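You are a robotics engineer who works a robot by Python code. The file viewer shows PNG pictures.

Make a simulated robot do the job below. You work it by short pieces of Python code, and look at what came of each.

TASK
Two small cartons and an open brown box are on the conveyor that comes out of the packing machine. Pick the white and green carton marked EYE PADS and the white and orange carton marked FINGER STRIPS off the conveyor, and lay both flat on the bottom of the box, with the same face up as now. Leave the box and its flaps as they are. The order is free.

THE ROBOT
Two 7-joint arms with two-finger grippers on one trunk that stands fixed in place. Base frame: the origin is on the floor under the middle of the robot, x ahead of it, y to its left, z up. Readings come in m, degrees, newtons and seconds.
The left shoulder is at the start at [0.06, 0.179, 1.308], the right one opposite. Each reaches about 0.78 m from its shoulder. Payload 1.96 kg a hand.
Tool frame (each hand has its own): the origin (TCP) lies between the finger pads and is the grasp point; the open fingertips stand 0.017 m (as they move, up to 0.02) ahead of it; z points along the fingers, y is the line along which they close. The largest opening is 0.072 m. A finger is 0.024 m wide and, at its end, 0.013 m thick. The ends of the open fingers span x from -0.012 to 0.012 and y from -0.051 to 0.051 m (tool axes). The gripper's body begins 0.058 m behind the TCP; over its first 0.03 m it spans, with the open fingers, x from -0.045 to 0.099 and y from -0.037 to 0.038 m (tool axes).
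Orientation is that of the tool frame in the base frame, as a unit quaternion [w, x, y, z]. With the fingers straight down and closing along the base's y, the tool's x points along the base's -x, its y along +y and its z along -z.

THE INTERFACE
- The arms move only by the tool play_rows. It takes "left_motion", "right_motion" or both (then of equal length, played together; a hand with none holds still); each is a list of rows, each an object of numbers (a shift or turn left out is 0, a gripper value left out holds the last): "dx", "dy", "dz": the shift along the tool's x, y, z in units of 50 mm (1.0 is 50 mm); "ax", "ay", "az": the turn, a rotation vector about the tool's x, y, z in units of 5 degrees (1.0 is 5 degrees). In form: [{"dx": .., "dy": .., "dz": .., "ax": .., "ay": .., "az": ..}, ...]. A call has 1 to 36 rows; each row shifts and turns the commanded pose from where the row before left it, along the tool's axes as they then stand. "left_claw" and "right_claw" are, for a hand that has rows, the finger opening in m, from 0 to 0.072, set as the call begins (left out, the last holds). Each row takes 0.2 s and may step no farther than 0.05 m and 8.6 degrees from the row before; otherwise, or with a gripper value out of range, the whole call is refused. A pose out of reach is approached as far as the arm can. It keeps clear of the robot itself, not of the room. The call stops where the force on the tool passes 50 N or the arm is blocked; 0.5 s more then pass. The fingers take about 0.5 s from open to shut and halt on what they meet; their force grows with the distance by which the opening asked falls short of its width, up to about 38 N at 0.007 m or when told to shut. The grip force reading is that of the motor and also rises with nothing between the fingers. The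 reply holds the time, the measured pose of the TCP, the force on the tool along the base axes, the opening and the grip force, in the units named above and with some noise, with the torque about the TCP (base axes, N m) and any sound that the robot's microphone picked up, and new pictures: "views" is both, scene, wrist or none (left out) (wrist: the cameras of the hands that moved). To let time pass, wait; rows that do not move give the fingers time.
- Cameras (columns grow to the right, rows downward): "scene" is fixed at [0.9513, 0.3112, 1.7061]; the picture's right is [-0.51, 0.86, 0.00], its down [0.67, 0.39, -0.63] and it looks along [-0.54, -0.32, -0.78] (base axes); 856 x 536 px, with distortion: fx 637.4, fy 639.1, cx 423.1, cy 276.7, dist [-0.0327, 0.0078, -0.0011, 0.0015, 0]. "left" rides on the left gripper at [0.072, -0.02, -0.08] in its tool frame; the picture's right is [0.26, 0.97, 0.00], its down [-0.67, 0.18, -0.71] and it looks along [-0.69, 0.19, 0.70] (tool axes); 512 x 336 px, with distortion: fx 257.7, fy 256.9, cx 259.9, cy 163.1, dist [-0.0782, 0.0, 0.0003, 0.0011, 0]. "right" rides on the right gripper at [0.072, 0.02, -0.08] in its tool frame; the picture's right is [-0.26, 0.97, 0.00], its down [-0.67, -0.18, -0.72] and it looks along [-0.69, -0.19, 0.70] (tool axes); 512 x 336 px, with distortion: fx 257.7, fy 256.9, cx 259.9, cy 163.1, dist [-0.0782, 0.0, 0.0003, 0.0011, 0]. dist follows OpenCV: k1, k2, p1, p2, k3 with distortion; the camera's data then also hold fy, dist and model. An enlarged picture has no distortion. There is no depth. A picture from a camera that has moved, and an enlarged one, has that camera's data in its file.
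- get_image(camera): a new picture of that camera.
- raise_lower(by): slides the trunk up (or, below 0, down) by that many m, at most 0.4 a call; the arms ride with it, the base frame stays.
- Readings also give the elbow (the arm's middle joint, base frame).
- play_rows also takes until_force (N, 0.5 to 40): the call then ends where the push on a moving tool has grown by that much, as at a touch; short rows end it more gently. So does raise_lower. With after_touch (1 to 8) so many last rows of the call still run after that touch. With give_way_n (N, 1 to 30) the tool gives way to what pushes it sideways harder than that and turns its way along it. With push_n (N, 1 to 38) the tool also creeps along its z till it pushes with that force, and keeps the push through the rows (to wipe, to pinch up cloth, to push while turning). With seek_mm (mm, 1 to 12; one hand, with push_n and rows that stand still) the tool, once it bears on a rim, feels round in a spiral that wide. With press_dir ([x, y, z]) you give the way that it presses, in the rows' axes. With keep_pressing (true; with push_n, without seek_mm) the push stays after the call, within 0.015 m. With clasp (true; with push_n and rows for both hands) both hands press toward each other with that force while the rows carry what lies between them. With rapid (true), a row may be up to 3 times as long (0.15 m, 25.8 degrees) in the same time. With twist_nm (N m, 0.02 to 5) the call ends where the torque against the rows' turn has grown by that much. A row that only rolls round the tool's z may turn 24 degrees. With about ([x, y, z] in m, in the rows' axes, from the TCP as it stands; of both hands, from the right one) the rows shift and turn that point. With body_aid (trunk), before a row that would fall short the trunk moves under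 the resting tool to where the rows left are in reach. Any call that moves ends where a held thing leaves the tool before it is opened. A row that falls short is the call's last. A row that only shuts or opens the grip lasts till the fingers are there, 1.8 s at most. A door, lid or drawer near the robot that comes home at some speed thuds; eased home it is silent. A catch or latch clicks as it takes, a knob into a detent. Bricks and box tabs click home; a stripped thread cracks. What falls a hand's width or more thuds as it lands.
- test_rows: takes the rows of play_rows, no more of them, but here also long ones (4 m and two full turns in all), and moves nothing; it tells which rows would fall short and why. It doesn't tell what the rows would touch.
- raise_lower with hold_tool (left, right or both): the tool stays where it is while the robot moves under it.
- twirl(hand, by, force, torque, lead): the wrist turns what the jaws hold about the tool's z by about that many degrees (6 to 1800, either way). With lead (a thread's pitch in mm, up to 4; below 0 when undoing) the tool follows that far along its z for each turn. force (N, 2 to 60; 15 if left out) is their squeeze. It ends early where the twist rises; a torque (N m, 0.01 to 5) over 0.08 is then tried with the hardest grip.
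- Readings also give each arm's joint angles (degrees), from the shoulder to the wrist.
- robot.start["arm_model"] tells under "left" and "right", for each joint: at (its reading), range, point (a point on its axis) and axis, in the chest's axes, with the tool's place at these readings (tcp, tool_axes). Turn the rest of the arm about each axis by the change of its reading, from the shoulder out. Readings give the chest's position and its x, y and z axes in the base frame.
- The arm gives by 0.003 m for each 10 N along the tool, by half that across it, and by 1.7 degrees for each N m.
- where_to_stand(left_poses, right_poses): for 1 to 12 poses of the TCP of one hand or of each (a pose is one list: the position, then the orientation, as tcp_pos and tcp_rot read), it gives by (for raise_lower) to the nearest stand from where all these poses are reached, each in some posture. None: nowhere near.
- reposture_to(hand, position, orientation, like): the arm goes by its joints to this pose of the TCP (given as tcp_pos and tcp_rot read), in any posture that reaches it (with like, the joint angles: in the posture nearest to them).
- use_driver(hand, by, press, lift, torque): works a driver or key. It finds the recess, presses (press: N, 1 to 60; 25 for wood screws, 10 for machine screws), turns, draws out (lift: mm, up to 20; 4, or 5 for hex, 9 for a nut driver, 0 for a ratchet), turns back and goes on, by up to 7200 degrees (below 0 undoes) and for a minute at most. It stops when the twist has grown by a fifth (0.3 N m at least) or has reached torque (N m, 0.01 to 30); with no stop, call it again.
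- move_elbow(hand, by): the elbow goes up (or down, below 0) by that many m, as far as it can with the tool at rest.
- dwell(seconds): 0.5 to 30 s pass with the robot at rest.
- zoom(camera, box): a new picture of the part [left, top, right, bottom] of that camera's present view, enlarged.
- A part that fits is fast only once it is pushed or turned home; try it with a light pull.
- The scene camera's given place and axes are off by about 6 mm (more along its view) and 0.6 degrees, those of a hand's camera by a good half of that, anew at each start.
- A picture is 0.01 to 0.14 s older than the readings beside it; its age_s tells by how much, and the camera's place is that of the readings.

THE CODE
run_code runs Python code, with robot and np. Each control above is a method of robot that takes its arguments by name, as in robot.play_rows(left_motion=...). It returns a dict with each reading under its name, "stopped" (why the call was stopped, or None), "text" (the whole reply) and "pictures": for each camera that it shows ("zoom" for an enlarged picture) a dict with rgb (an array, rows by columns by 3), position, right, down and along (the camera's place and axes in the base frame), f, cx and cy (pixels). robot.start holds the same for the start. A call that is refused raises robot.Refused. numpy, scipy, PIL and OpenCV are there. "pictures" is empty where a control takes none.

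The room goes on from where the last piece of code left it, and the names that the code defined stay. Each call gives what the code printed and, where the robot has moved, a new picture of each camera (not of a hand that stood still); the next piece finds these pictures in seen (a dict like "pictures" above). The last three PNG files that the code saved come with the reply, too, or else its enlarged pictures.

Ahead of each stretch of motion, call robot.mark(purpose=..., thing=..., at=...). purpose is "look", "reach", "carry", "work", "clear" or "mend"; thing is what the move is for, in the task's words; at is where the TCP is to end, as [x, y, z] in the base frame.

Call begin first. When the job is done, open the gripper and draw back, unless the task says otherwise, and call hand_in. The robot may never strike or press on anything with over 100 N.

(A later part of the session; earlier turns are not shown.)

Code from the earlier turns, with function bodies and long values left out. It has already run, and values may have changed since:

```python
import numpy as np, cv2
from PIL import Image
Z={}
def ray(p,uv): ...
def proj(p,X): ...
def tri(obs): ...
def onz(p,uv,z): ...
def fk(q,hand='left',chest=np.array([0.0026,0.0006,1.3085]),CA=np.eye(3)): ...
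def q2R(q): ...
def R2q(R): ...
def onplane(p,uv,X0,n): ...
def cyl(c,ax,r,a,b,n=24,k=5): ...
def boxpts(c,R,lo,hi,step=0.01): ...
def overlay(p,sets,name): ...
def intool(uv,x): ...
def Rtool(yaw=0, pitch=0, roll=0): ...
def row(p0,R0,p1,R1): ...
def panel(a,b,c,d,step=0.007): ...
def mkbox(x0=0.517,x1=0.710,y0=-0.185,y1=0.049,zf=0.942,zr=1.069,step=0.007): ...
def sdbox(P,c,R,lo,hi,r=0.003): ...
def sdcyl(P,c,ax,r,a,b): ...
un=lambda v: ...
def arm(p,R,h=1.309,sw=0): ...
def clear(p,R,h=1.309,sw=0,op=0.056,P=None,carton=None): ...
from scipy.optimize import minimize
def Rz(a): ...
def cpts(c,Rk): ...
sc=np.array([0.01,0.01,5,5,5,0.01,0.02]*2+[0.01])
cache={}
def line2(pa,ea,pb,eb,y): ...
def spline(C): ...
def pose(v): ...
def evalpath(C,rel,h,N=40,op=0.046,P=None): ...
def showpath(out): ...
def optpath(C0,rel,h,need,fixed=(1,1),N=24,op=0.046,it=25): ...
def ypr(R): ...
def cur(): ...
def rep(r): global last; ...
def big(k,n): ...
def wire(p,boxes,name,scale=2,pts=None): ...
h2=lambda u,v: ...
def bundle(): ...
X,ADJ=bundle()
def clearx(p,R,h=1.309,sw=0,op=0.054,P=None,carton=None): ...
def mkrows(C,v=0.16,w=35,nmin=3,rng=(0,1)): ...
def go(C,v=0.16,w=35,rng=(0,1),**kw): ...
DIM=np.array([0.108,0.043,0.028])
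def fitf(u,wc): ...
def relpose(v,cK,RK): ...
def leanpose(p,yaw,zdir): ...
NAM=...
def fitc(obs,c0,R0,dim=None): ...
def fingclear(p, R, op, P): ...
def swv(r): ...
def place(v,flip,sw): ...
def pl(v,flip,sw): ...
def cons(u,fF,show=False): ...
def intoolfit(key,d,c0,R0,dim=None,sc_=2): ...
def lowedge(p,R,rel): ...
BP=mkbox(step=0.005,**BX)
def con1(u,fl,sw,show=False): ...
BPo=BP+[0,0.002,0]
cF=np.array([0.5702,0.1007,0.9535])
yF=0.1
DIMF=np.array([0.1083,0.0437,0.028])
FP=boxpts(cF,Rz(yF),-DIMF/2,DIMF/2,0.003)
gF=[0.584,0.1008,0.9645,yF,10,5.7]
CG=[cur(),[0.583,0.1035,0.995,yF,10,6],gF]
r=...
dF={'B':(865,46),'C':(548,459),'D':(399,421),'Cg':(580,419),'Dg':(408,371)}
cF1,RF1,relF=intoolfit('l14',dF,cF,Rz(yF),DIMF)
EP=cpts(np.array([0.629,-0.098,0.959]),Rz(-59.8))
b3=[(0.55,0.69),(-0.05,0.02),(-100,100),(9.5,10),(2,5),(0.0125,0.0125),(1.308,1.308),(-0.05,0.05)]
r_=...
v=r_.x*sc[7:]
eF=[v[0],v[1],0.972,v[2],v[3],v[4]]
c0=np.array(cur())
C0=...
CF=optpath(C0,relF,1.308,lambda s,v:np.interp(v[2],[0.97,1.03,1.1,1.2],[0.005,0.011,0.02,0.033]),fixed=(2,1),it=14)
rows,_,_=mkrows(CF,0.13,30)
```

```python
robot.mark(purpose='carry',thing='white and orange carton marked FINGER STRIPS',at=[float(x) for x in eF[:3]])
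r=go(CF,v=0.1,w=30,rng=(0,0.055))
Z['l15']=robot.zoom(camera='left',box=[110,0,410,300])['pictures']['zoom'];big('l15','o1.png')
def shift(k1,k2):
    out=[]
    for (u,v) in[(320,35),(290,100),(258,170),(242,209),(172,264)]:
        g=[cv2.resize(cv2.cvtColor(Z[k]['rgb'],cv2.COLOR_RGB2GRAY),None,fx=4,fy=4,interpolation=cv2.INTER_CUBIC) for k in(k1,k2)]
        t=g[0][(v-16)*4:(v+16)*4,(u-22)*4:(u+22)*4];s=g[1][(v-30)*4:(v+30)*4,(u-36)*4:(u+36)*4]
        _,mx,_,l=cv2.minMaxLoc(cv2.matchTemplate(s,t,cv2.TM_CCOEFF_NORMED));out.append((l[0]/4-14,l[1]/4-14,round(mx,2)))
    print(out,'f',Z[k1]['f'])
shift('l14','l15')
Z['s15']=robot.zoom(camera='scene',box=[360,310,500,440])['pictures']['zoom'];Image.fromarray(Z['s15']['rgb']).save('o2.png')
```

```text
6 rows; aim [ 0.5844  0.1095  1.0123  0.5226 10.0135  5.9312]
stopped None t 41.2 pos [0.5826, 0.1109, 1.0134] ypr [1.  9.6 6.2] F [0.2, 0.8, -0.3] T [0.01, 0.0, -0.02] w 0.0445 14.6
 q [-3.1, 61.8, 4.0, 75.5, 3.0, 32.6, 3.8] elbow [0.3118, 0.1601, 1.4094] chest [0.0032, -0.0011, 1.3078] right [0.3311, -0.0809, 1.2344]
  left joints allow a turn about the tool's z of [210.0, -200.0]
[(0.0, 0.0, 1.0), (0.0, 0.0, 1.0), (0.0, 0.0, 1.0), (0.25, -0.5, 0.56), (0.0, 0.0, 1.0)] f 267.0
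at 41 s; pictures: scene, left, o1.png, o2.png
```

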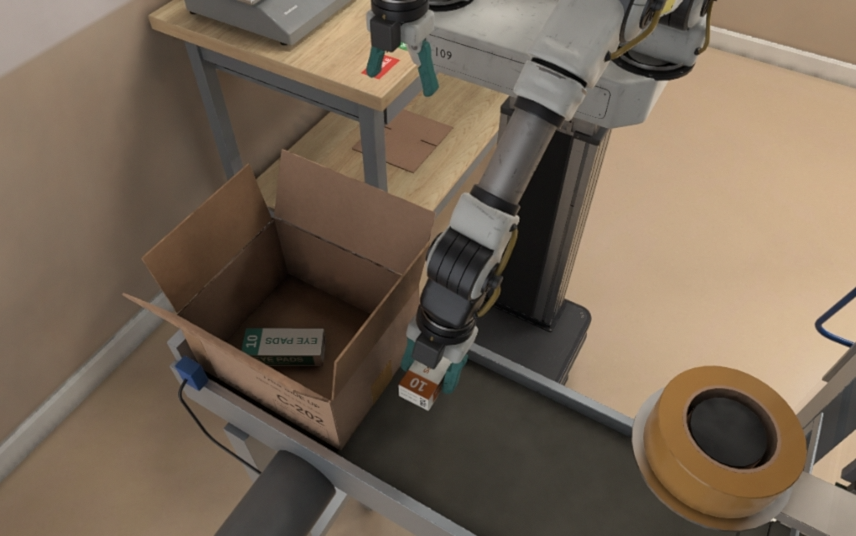

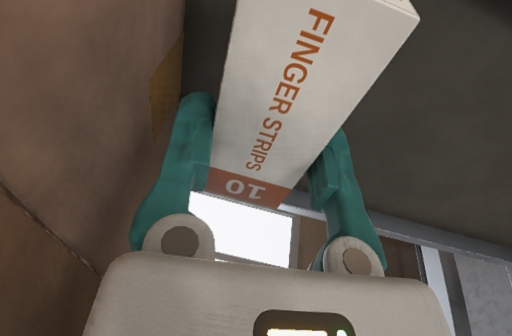

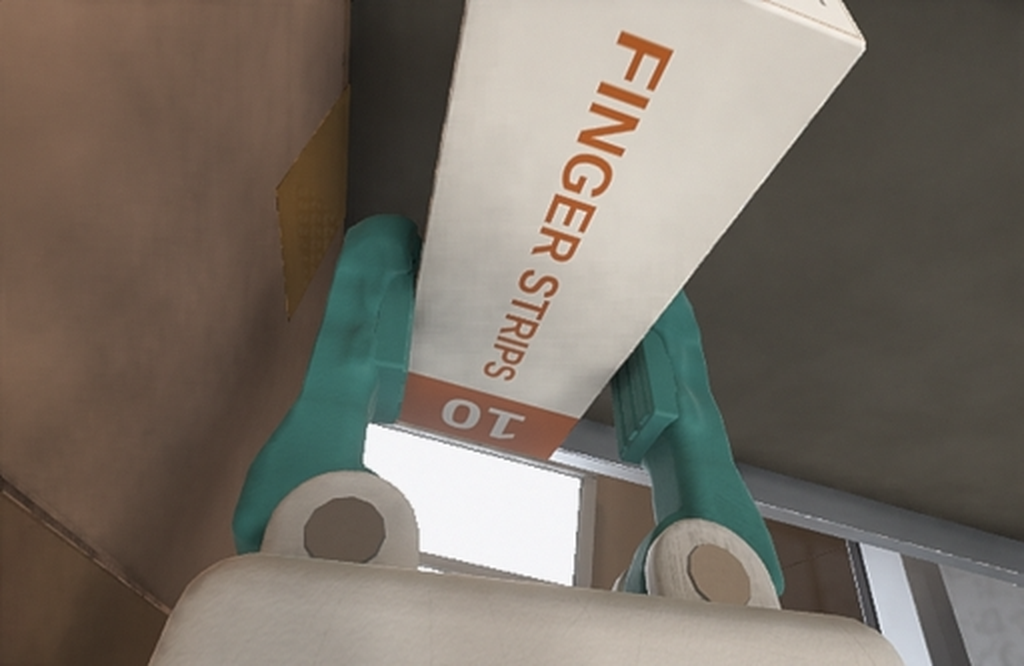

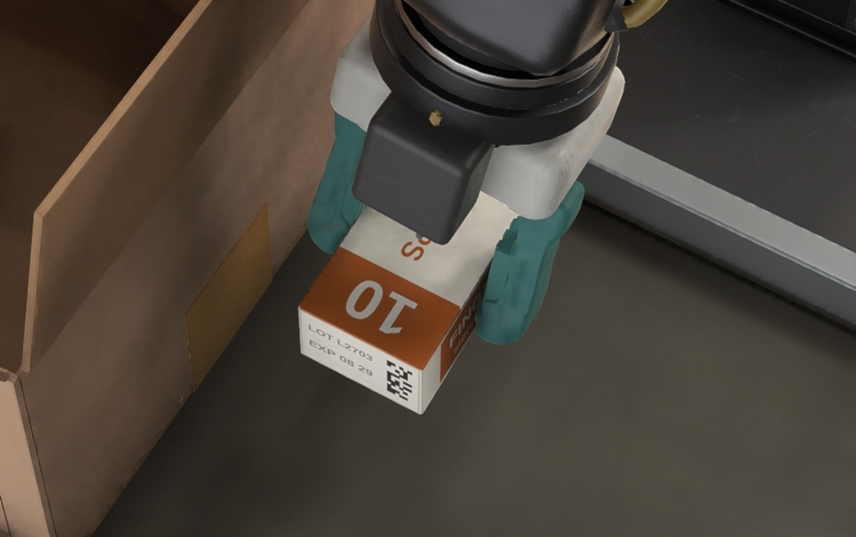

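```python
Q=np.array([onz(Z['l14'],h2(*dF[k]),0.9684) for k in('B','C','D','Cg','Dg')]+[onz(Z['l14'],h2(466,0),0.9684)]);print(Q)
fitc([(ADJ('s15'),1,dict(D=(299,306),C=(422,370),Cb=(421,414),Db=(302,353),Cg=(460,307),Dg=(339,247)))],cF+[0,0.01,0.046],Rz(0),DIMF)
r=go(CF,v=0.14,w=30,rng=(0.055,0.905))
Z['l16']=robot.zoom(camera='left',box=[110,0,410,300])['pictures']['zoom'];big('l16','o1.png');shift('l14','l16')
Z['s16']=robot.zoom(camera='scene',box=[220,200,450,400])['pictures']['zoom'];Image.fromarray(Z['s16']['rgb']).save('o2.png')
print(swv(r))
```

```text
[[0.5136 0.1213 0.9684]
 [0.6239 0.1219 0.9684]
 [0.6247 0.0805 0.9684]
 [0.6003 0.1221 0.9684]
 [0.6002 0.0803 0.9684]
 [0.5232 0.0785 0.9684]]
rms 1.29 [0.5634 0.1053 0.983 ] [-0.1 -0.9  1.3]
25 rows; aim [ 0.5882 -0.0163  1.038  53.9464 11.2123  3.9867]
stopped None t 46.5 pos [0.5882, -0.0167, 1.0405] ypr [54.2 10.9  3.8] F [-0.3, -0.1, -0.2] T [-0.03, 0.03, 0.0] w 0.0445 14.6
 q [-29.6, 69.1, -11.8, 56.1, 1.3, 49.5, 79.7] elbow [0.2942, 0.0546, 1.3714] chest [0.003, -0.0015, 1.3078] right [0.3309, -0.0816, 1.2344]
  left joints allow a turn about the tool's z of [270.0, -100.0]
[(0.0, 0.0, 1.0), (0.0, 0.0, 1.0), (0.0, 0.0, 0.85), (0.0, 0.0, 0.99), (-14.0, 7.75, 0.2)] f 267.0
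-11
at 47 s; pictures: scene, left, o1.png, o2.png
```

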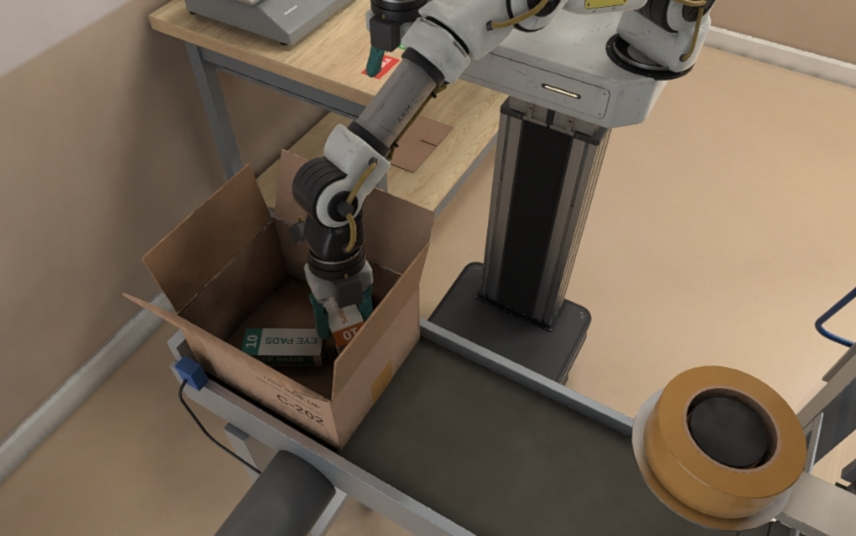

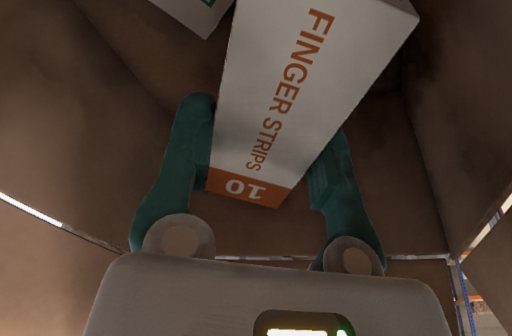

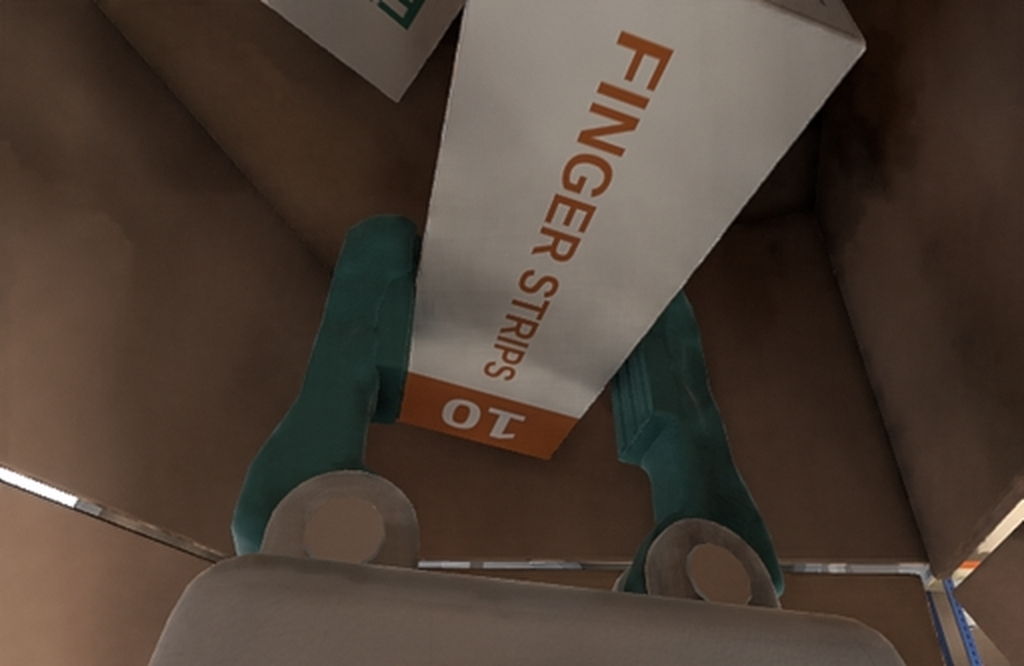

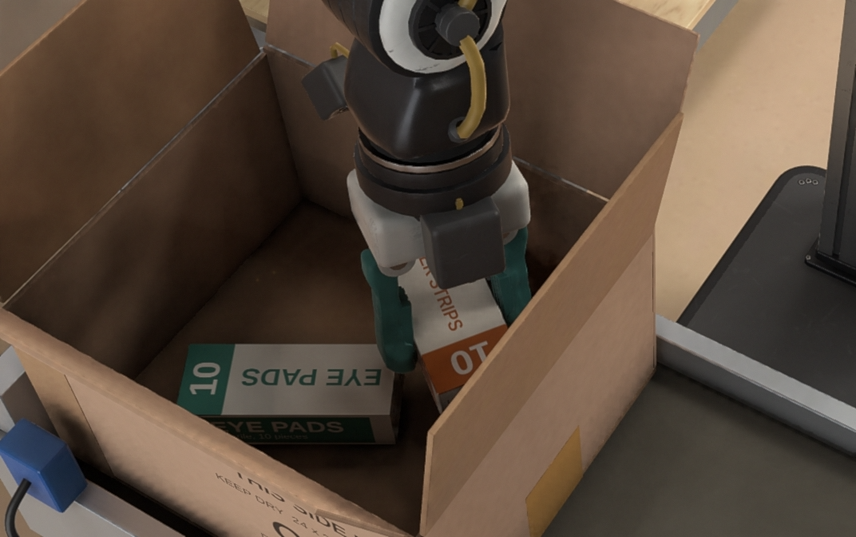

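```python
for P_,zf in((Z['l16'],0.9465),(ADJ('l16'),0.9445)):
    print('E',[onz(P_,h2(*u),zf+0.028) for u in[(397,102),(465,3),(264,0)]])
    print('floor',[onz(P_,h2(*u),zf) for u in[(745,224),(815,209),(822,120),(98,0),(330,268)]])
print('scene E',[onz(ADJ('s16'),u,0.973) for u in[(390,416),(176,415),(189,344)]],onz(ADJ('s16'),(304,203),0.945))
# in-hand pose: the carton lay flat on the belt when it was gripped
pg=np.array([0.5822,0.1014,0.9673]);Rg_=Rtool(0.4,9.5,6.1)
relF=(Rg_.T@(np.array([0.5695,0.1006,0.954])-pg),Rg_.T@Rz(0.5))
```

```text
E [array([ 0.6201, -0.0419,  0.9745]), array([ 0.5931, -0.0572,  0.9745]), array([ 0.6375, -0.0725,  0.9745])]
floor [array([0.5349, 0.0477, 0.9465]), array([0.5126, 0.047 , 0.9465]), array([0.5128, 0.0132, 0.9465]), array([ 0.704 , -0.0833,  0.9465]), array([0.7042, 0.0271, 0.9465])]
E [array([ 0.6208, -0.0416,  0.9725]), array([ 0.594 , -0.0567,  0.9725]), array([ 0.6382, -0.072 ,  0.9725])]
floor [array([0.5362, 0.0477, 0.9445]), array([0.514 , 0.047 , 0.9445]), array([0.5142, 0.0134, 0.9445]), array([ 0.7046, -0.0829,  0.9445]), array([0.7048, 0.027 , 0.9445])]
scene E [array([ 0.6217, -0.0385,  0.973 ]), array([ 0.6753, -0.1317,  0.973 ]), array([ 0.6385, -0.1543,  0.973 ])] [ 0.5175 -0.1792  0.945 ]
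at 47 s; pictures: none, as the robot has not moved
```

```python
BX=dict(x0=0.5125,x1=0.706,y0=-0.1855,y1=0.049,zf=0.945,zr=1.068)
BPc=mkbox(step=0.008,**BX);BP=mkbox(step=0.004,**BX)
EP=boxpts(np.array([0.6289,-0.0988,0.959]),Rz(-60),-DIM/2,DIM/2,0.004)
b3=[(0.55,0.69),(-0.05,0.02),(-100,100),(8.5,10),(2.5,5),(0.0128,0.0128),(1.308,1.308),(-0.05,0.05)]
r_=minimize(lambda u:-u[7],np.array([0.575,-0.009,62,9.5,3,0.0128,1.308,0])/sc[7:],method='SLSQP',bounds=[(a/s,b/s) for (a,b),s in zip(b3,sc[7:])],constraints=dict(type='ineq',fun=con1,args=(0,-11)),options=dict(maxiter=50,eps=0.1));cache.clear()
v=r_.x*sc[7:];print(v);con1(r_.x,0,-11,True)
eF=np.array([v[0],v[1],0.970,v[2],v[3],v[4]])
CP=[cur(),eF+[0.002,-0.001,0.04,-1,0.3,0.3],eF+[0,0,0.022,0,0,0],eF]
showpath(evalpath(CP,relF,1.308,8,P=np.vstack([BP,EP])))
p,R=pose(eF);print(np.array([p+R@relF[0]+R@relF[1]@(np.array(NAM[k])*[0.055,0.022,0.014]) for k in('Ab','Bb','Cb','Db')]))
print(robot.test_rows(left_motion=mkrows(CP,0.08)[0])['text'])
```

```text
[ 0.5749 -0.0096 63.1721  8.5     2.5     0.0128  1.308   0.0095]
   {'tube': 26, 'brk': 18, 'w2': 16, 'flange': 16, 'body': 10, 'motor': 17, 'fing': 14, 'cam': 20, 'c1': 11, 'c3': 10} 48 88 0.559 [ 0.5691 -0.021   0.957 ] 0.01 0.01
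[ 0.588 -0.016  1.038] [54. 11.  4.] [('carton', 16), ('cam', 28)] j6 49 j7 86 d 0.547
[ 0.584 -0.014  1.027] [57. 10.  4.] [('carton', 14), ('body', 21)] j6 50 j7 89 d 0.548
[ 0.581 -0.012  1.016] [59. 10.  3.] [('carton', 12), ('body', 16)] j6 49 j7 90 d 0.549
[ 0.578 -0.011  1.006] [61.  9.  3.] [('carton', 8), ('body', 13)] j6 49 j7 92 d 0.55
[ 0.577 -0.01   0.997] [62.  9.  3.] [('carton', 8), ('body', 11)] j6 49 j7 93 d 0.552
[ 0.576 -0.01   0.988] [63.  9.  3.] [('carton', 8), ('body', 10)] j6 49 j7 93 d 0.553
[ 0.575 -0.01   0.979] [63.  9.  3.] [('carton', 8), ('body', 10)] j6 49 j7 93 d 0.555
[ 0.575 -0.01   0.97 ] [63.  9.  2.] [('carton', 7), ('body', 10)] j6 48 j7 94 d 0.558
[[ 0.5628 -0.0799  0.9425]
 [ 0.5237 -0.0601  0.9453]
 [ 0.5732  0.0381  0.9434]
 [ 0.6124  0.0183  0.9406]]
every row is in reach
at 47 s; pictures: scene
```

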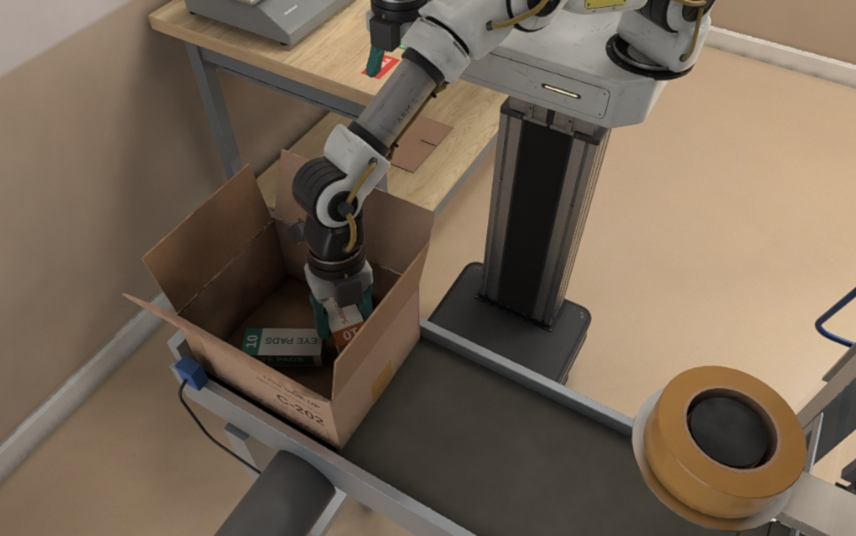

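```python
eF=np.array([0.575,-0.0096,0.969,63,9.3,3.2])
CP=[cur(),eF+[0.002,-0.001,0.04,-1,0.3,0.3],eF+[0,0,0.022,0,0,0],eF]
robot.mark(purpose='carry',thing='white and orange carton marked FINGER STRIPS',at=[0.575,-0.0096,0.973])
r=go(CP,v=0.06,until_force=2.5)
Z['l17']=robot.zoom(camera='left',box=[110,0,410,300])['pictures']['zoom'];big('l17','o1.png');shift('l14','l17')
Z['s17']=robot.zoom(camera='scene',box=[220,200,450,400])['pictures']['zoom'];Image.fromarray(Z['s17']['rgb']).save('o2.png')
```

```text
10 rows; aim [ 0.575  -0.0096  0.969  63.      9.3     3.2   ]
stopped stopped in row 10 (left hand): the force on the tool changed by as much as was asked; the commanded pose now lies on the row's line, as far along as the tool got t 50.4 pos [0.5742, -0.012, 0.9724] ypr [63.2  9.   3.1] F [0.5, 0.5, -0.8] T [0.03, -0.03, 0.0] w 0.0445 13.8
 q [-29.4, 78.0, -12.3, 52.4, 4.1, 46.7, 87.8] elbow [0.2996, 0.0533, 1.33] chest [0.0029, -0.0015, 1.3078] right [0.331, -0.0815, 1.2343]
  left joints allow a turn about the tool's z of [280.0, -90.0]
  stopped in row 10 (left hand) the force on the tool changed by as much as was asked; the commanded pose now lies on the row's line, as far along as the tool got
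[(-0.5, -1.75, 0.98), (0.0, -1.0, 0.93), (0.25, -0.25, 0.86), (0.25, 0.5, 0.91), (-14.0, 14.0, 0.22)] f 267.0
at 50 s; pictures: scene, left, o1.png, o2.png
```

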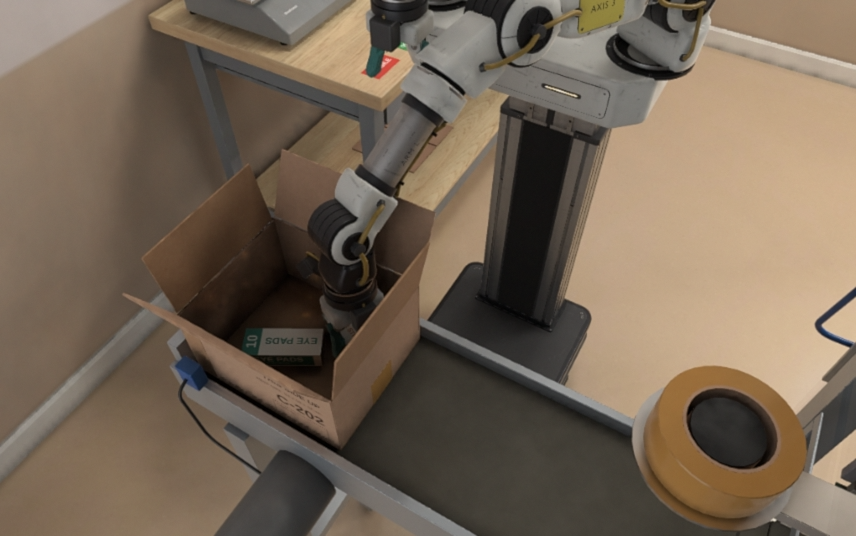

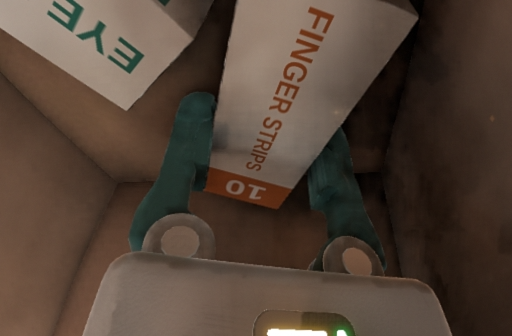

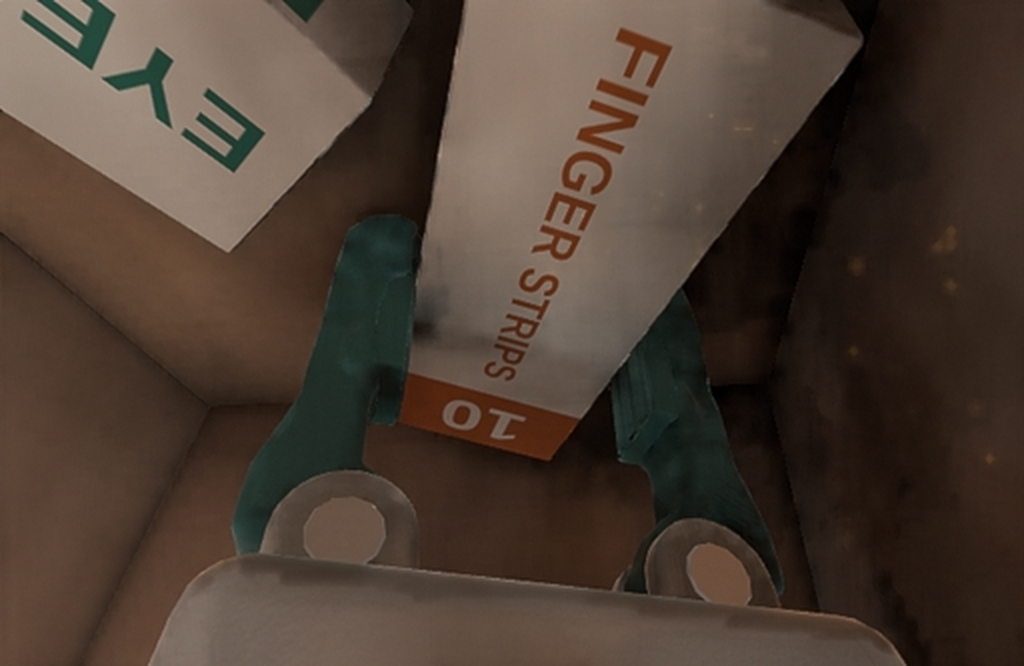

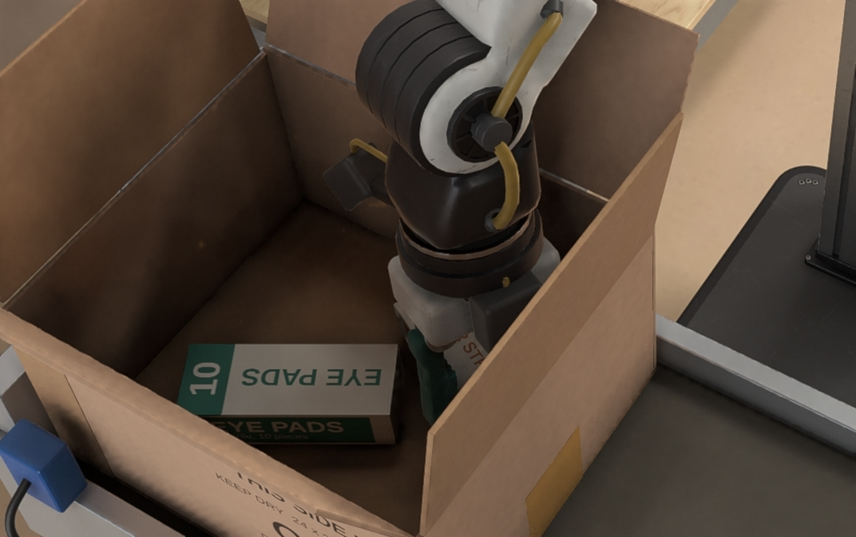

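```python
endp=[0.50,0.13,1.27,25,10,12]
robot.mark(purpose='clear',thing='white and orange carton marked FINGER STRIPS',at=endp[:3])
r=robot.play_rows(left_motion=[{}],left_claw=0.055);rep(r)
Z['l18']=robot.zoom(camera='left',box=[110,0,410,300])['pictures']['zoom'];big('l18','o1.png');shift('l17','l18')
c0=np.array(cur())
CO=[c0,c0+[0,-0.001,0.045,0,0,0.5],[0.583,-0.018,1.09,60,10,8],[0.58,-0.018,1.2,52,11,14],[0.55,0.03,1.265,38,11,15],endp]
showpath(evalpath(CO,None,1.308,20,op=0.055,P=np.vstack([BP,EP])))
print(robot.test_rows(left_motion=mkrows(CO,0.16)[0])['text'])
```

```text
stopped None t 51.3 pos [0.574, -0.0122, 0.9723] ypr [63.4  9.   2.9] F [0.2, -0.2, -0.2] T [0.02, 0.02, 0.0] w 0.0548 0.1
 q [-29.4, 78.1, -12.3, 52.4, 4.1, 46.8, 87.8] elbow [0.2996, 0.0533, 1.33] chest [0.0029, -0.0015, 1.3078] right [0.331, -0.0816, 1.2344]
  left_mean force [-0.09, -0.01, 0.16]
  right_mean force [0.02, -0.1, 0.27]
  left joints allow a turn about the tool's z of [280.0, -90.0]
[(2.5, 0.0, 0.99), (2.0, -0.75, 0.98), (1.25, -1.25, 0.96), (0.75, -1.5, 0.95), (0.0, 0.0, 0.99)] f 267.0
[ 0.574 -0.012  0.972] [63.  9.  3.] [('fing', 6), ('body', 8)] j6 47 j7 95 d 0.556
[ 0.575 -0.013  0.993] [63.  9.  3.] [('fing', 7), ('body', 8)] j6 48 j7 95 d 0.55
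[ 0.575 -0.013  1.013] [63.  9.  4.] [('body', 10), ('fing', 12)] j6 48 j7 94 d 0.544
[ 0.576 -0.014  1.031] [62.  9.  5.] [('fing', 14), ('body', 17)] j6 48 j7 94 d 0.54
[ 0.578 -0.015  1.049] [62.  9.  6.] [('fing', 18), ('body', 25)] j6 47 j7 93 d 0.535
[ 0.579 -0.016  1.067] [61. 10.  7.] [('fing', 22), ('body', 32)] j6 47 j7 93 d 0.531
[ 0.58  -0.017  1.084] [60. 10.  8.] [('fing', 26), ('motor', 37)] j6 47 j7 92 d 0.527
[ 0.581 -0.017  1.102] [59. 10.  9.] [('fing', 31), ('motor', 40)] j6 47 j7 91 d 0.523
[ 0.581 -0.017  1.119] [58. 10. 10.] [('fing', 37), ('motor', 45)] j6 47 j7 89 d 0.52
[ 0.581 -0.017  1.136] [56. 10. 10.] [('fing', 40), ('motor', 53)] j6 47 j7 88 d 0.516
[ 0.58  -0.016  1.153] [55. 11. 11.] [('fing', 41), ('body', 63)] j6 47 j7 86 d 0.511
[ 0.578 -0.013  1.17 ] [53. 11. 12.] [('fing', 41), ('body', 73)] j6 47 j7 83 d 0.507
[ 0.575 -0.009  1.187] [51. 11. 13.] [('fing', 40), ('body', 84)] j6 47 j7 80 d 0.501
[ 0.572 -0.004  1.203] [49. 11. 13.] [('fing', 39), ('body', 95)] j6 47 j7 77 d 0.495
[0.567 0.004 1.219] [46. 11. 14.] [('fing', 41), ('body', 108)] j6 47 j7 72 d 0.489
[0.56  0.015 1.234] [43. 11. 14.] [('fing', 48), ('body', 118)] j6 46 j7 67 d 0.48
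[0.55  0.032 1.247] [40. 11. 14.] [('fing', 55), ('body', 128)] j6 47 j7 60 d 0.469
[0.538 0.056 1.258] [36. 11. 14.] [('fing', 66), ('body', 140)] j6 47 j7 51 d 0.455
[0.521 0.088 1.266] [31. 10. 13.] [('fing', 83), ('body', 156)] j6 47 j7 40 d 0.438
[0.5  0.13 1.27] [25. 10. 12.] [('fing', 97), ('body', 170)] j6 49 j7 26 d 0.419
every row is in reach
at 51 s; pictures: scene, left, o1.png
```

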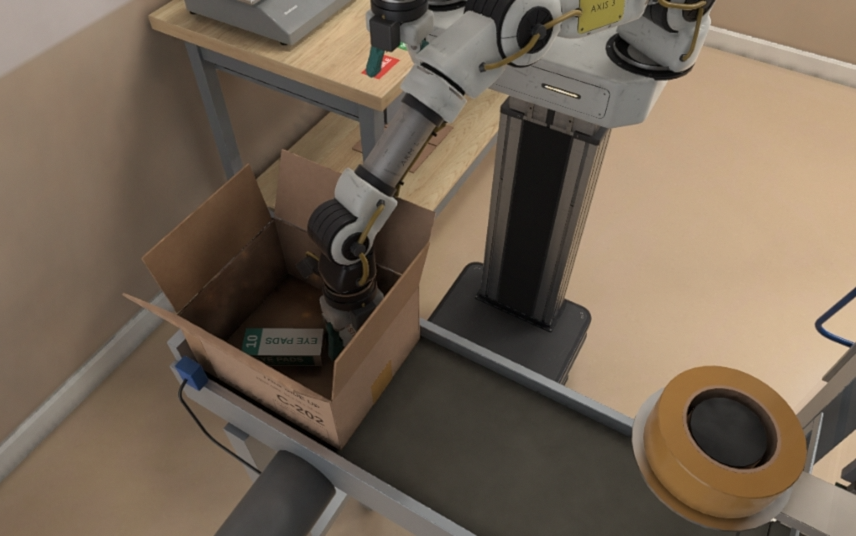

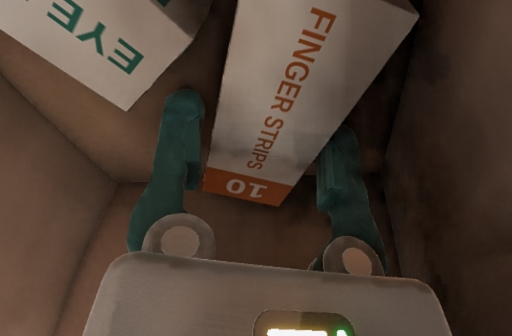

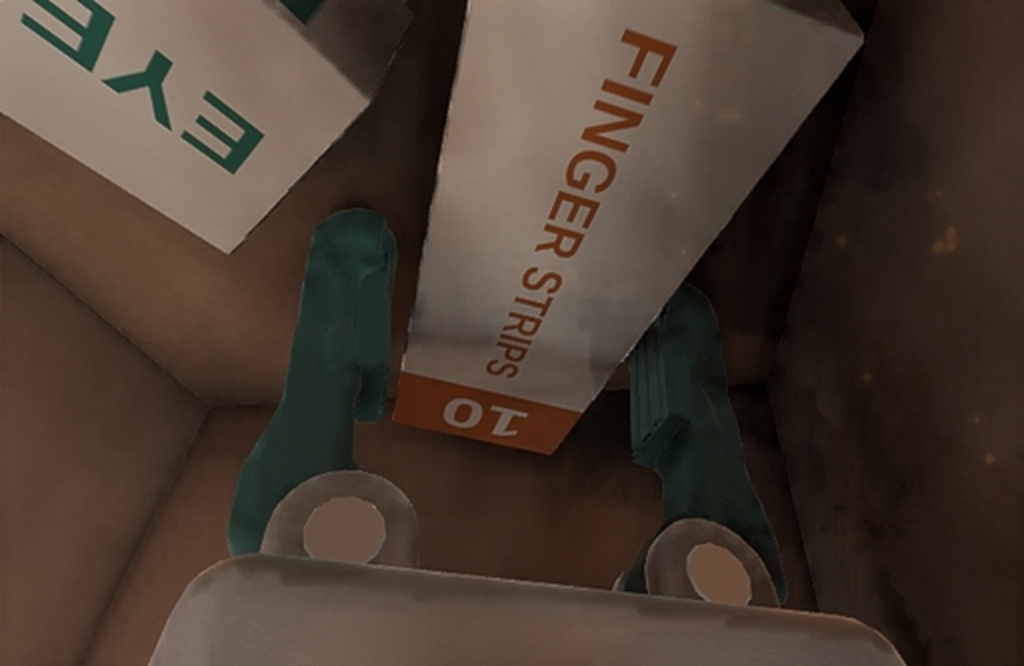

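```python
print(np.array([onz(Z['l18'],h2(*u),0.9735) for u in[(864,41),(553,455),(393,420),(229,253),(368,103)]]))
r=go(CO,v=0.15)
Z['s19']=robot.zoom(camera='scene',box=[225,270,395,390])['pictures']['zoom']
im=Z['s19']['rgb'].astype(float);Image.fromarray(np.clip((im/200)**0.8*255,0,255).astype(np.uint8)).save('o1.png')
Z['s20']=robot.zoom(camera='scene',box=[110,130,450,470])['pictures']['zoom']
Image.fromarray(((Z['s20']['rgb'].astype(float)+Z['s2']['rgb'])/2).astype(np.uint8)).save('o2.png')
```

```text
[[ 0.5224 -0.0629  0.9735]
 [ 0.5706  0.0336  0.9735]
 [ 0.6089  0.0134  0.9735]
 [ 0.6168 -0.0438  0.9735]
 [ 0.5807 -0.0651  0.9735]]
19 rows; aim [ 0.5   0.13  1.27 25.   10.   12.  ]
stopped None t 56.2 pos [0.5018, 0.1292, 1.2712] ypr [24.8  9.9 12. ] F [0.3, 0.3, 0.0] T [0.0, -0.03, -0.02] w 0.0548 0.0
 q [-9.0, 14.2, -5.6, 102.3, 9.1, 49.4, 24.5] elbow [0.1593, 0.1642, 1.5591] chest [0.0017, -0.0003, 1.3088] right [0.3309, -0.0809, 1.2344]
  left joints allow a turn about the tool's z of [220.0, -150.0]
at 56 s; pictures: scene, left, o1.png, o2.png
```

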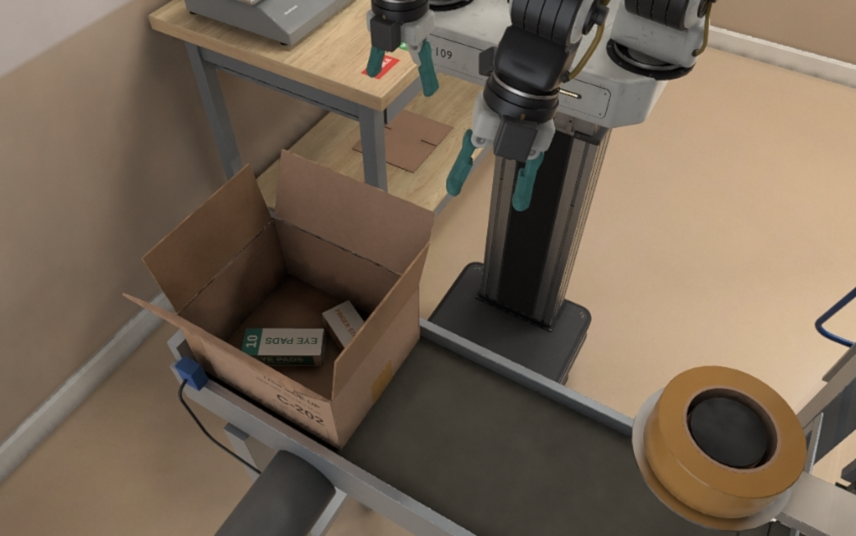

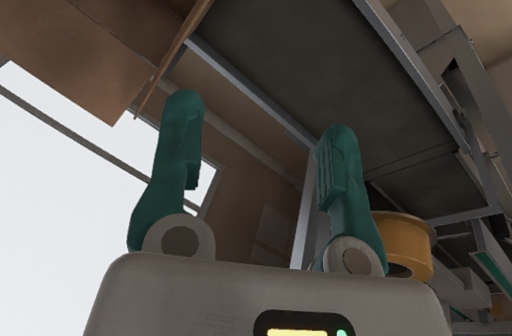

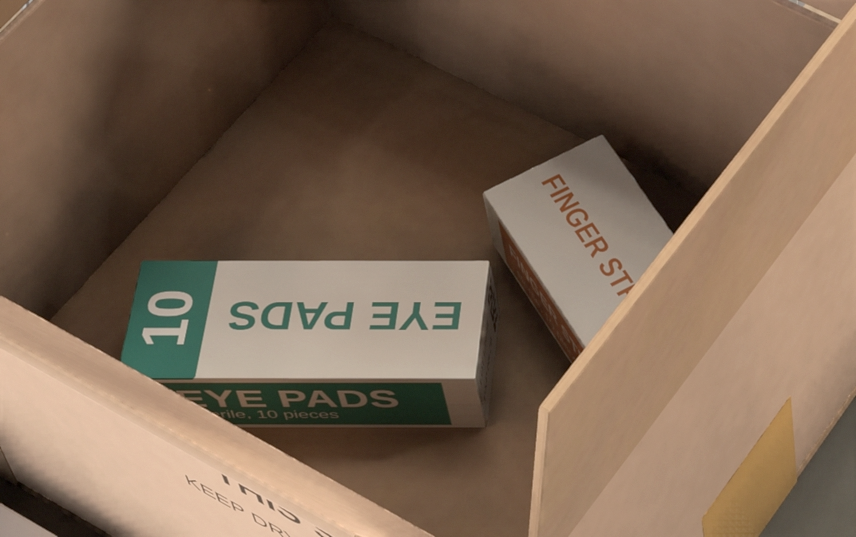

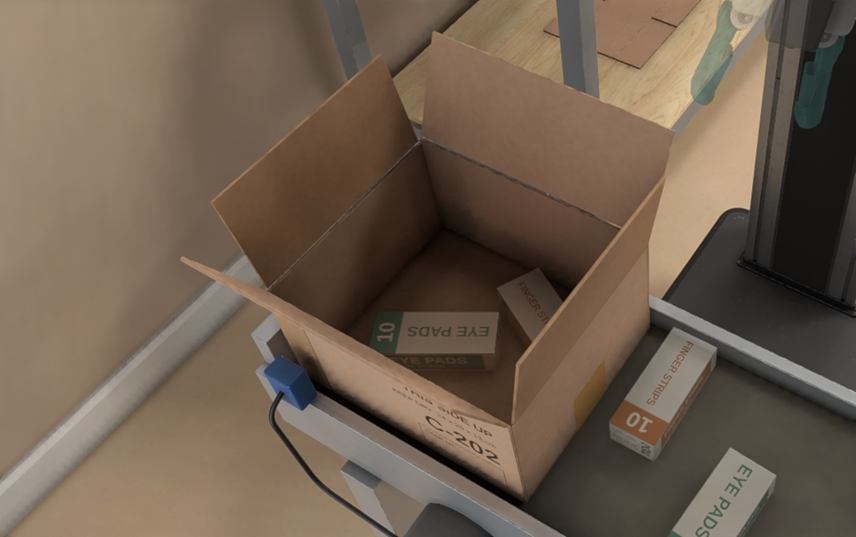

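Request:
hand_in()

```text
Handed in.
```

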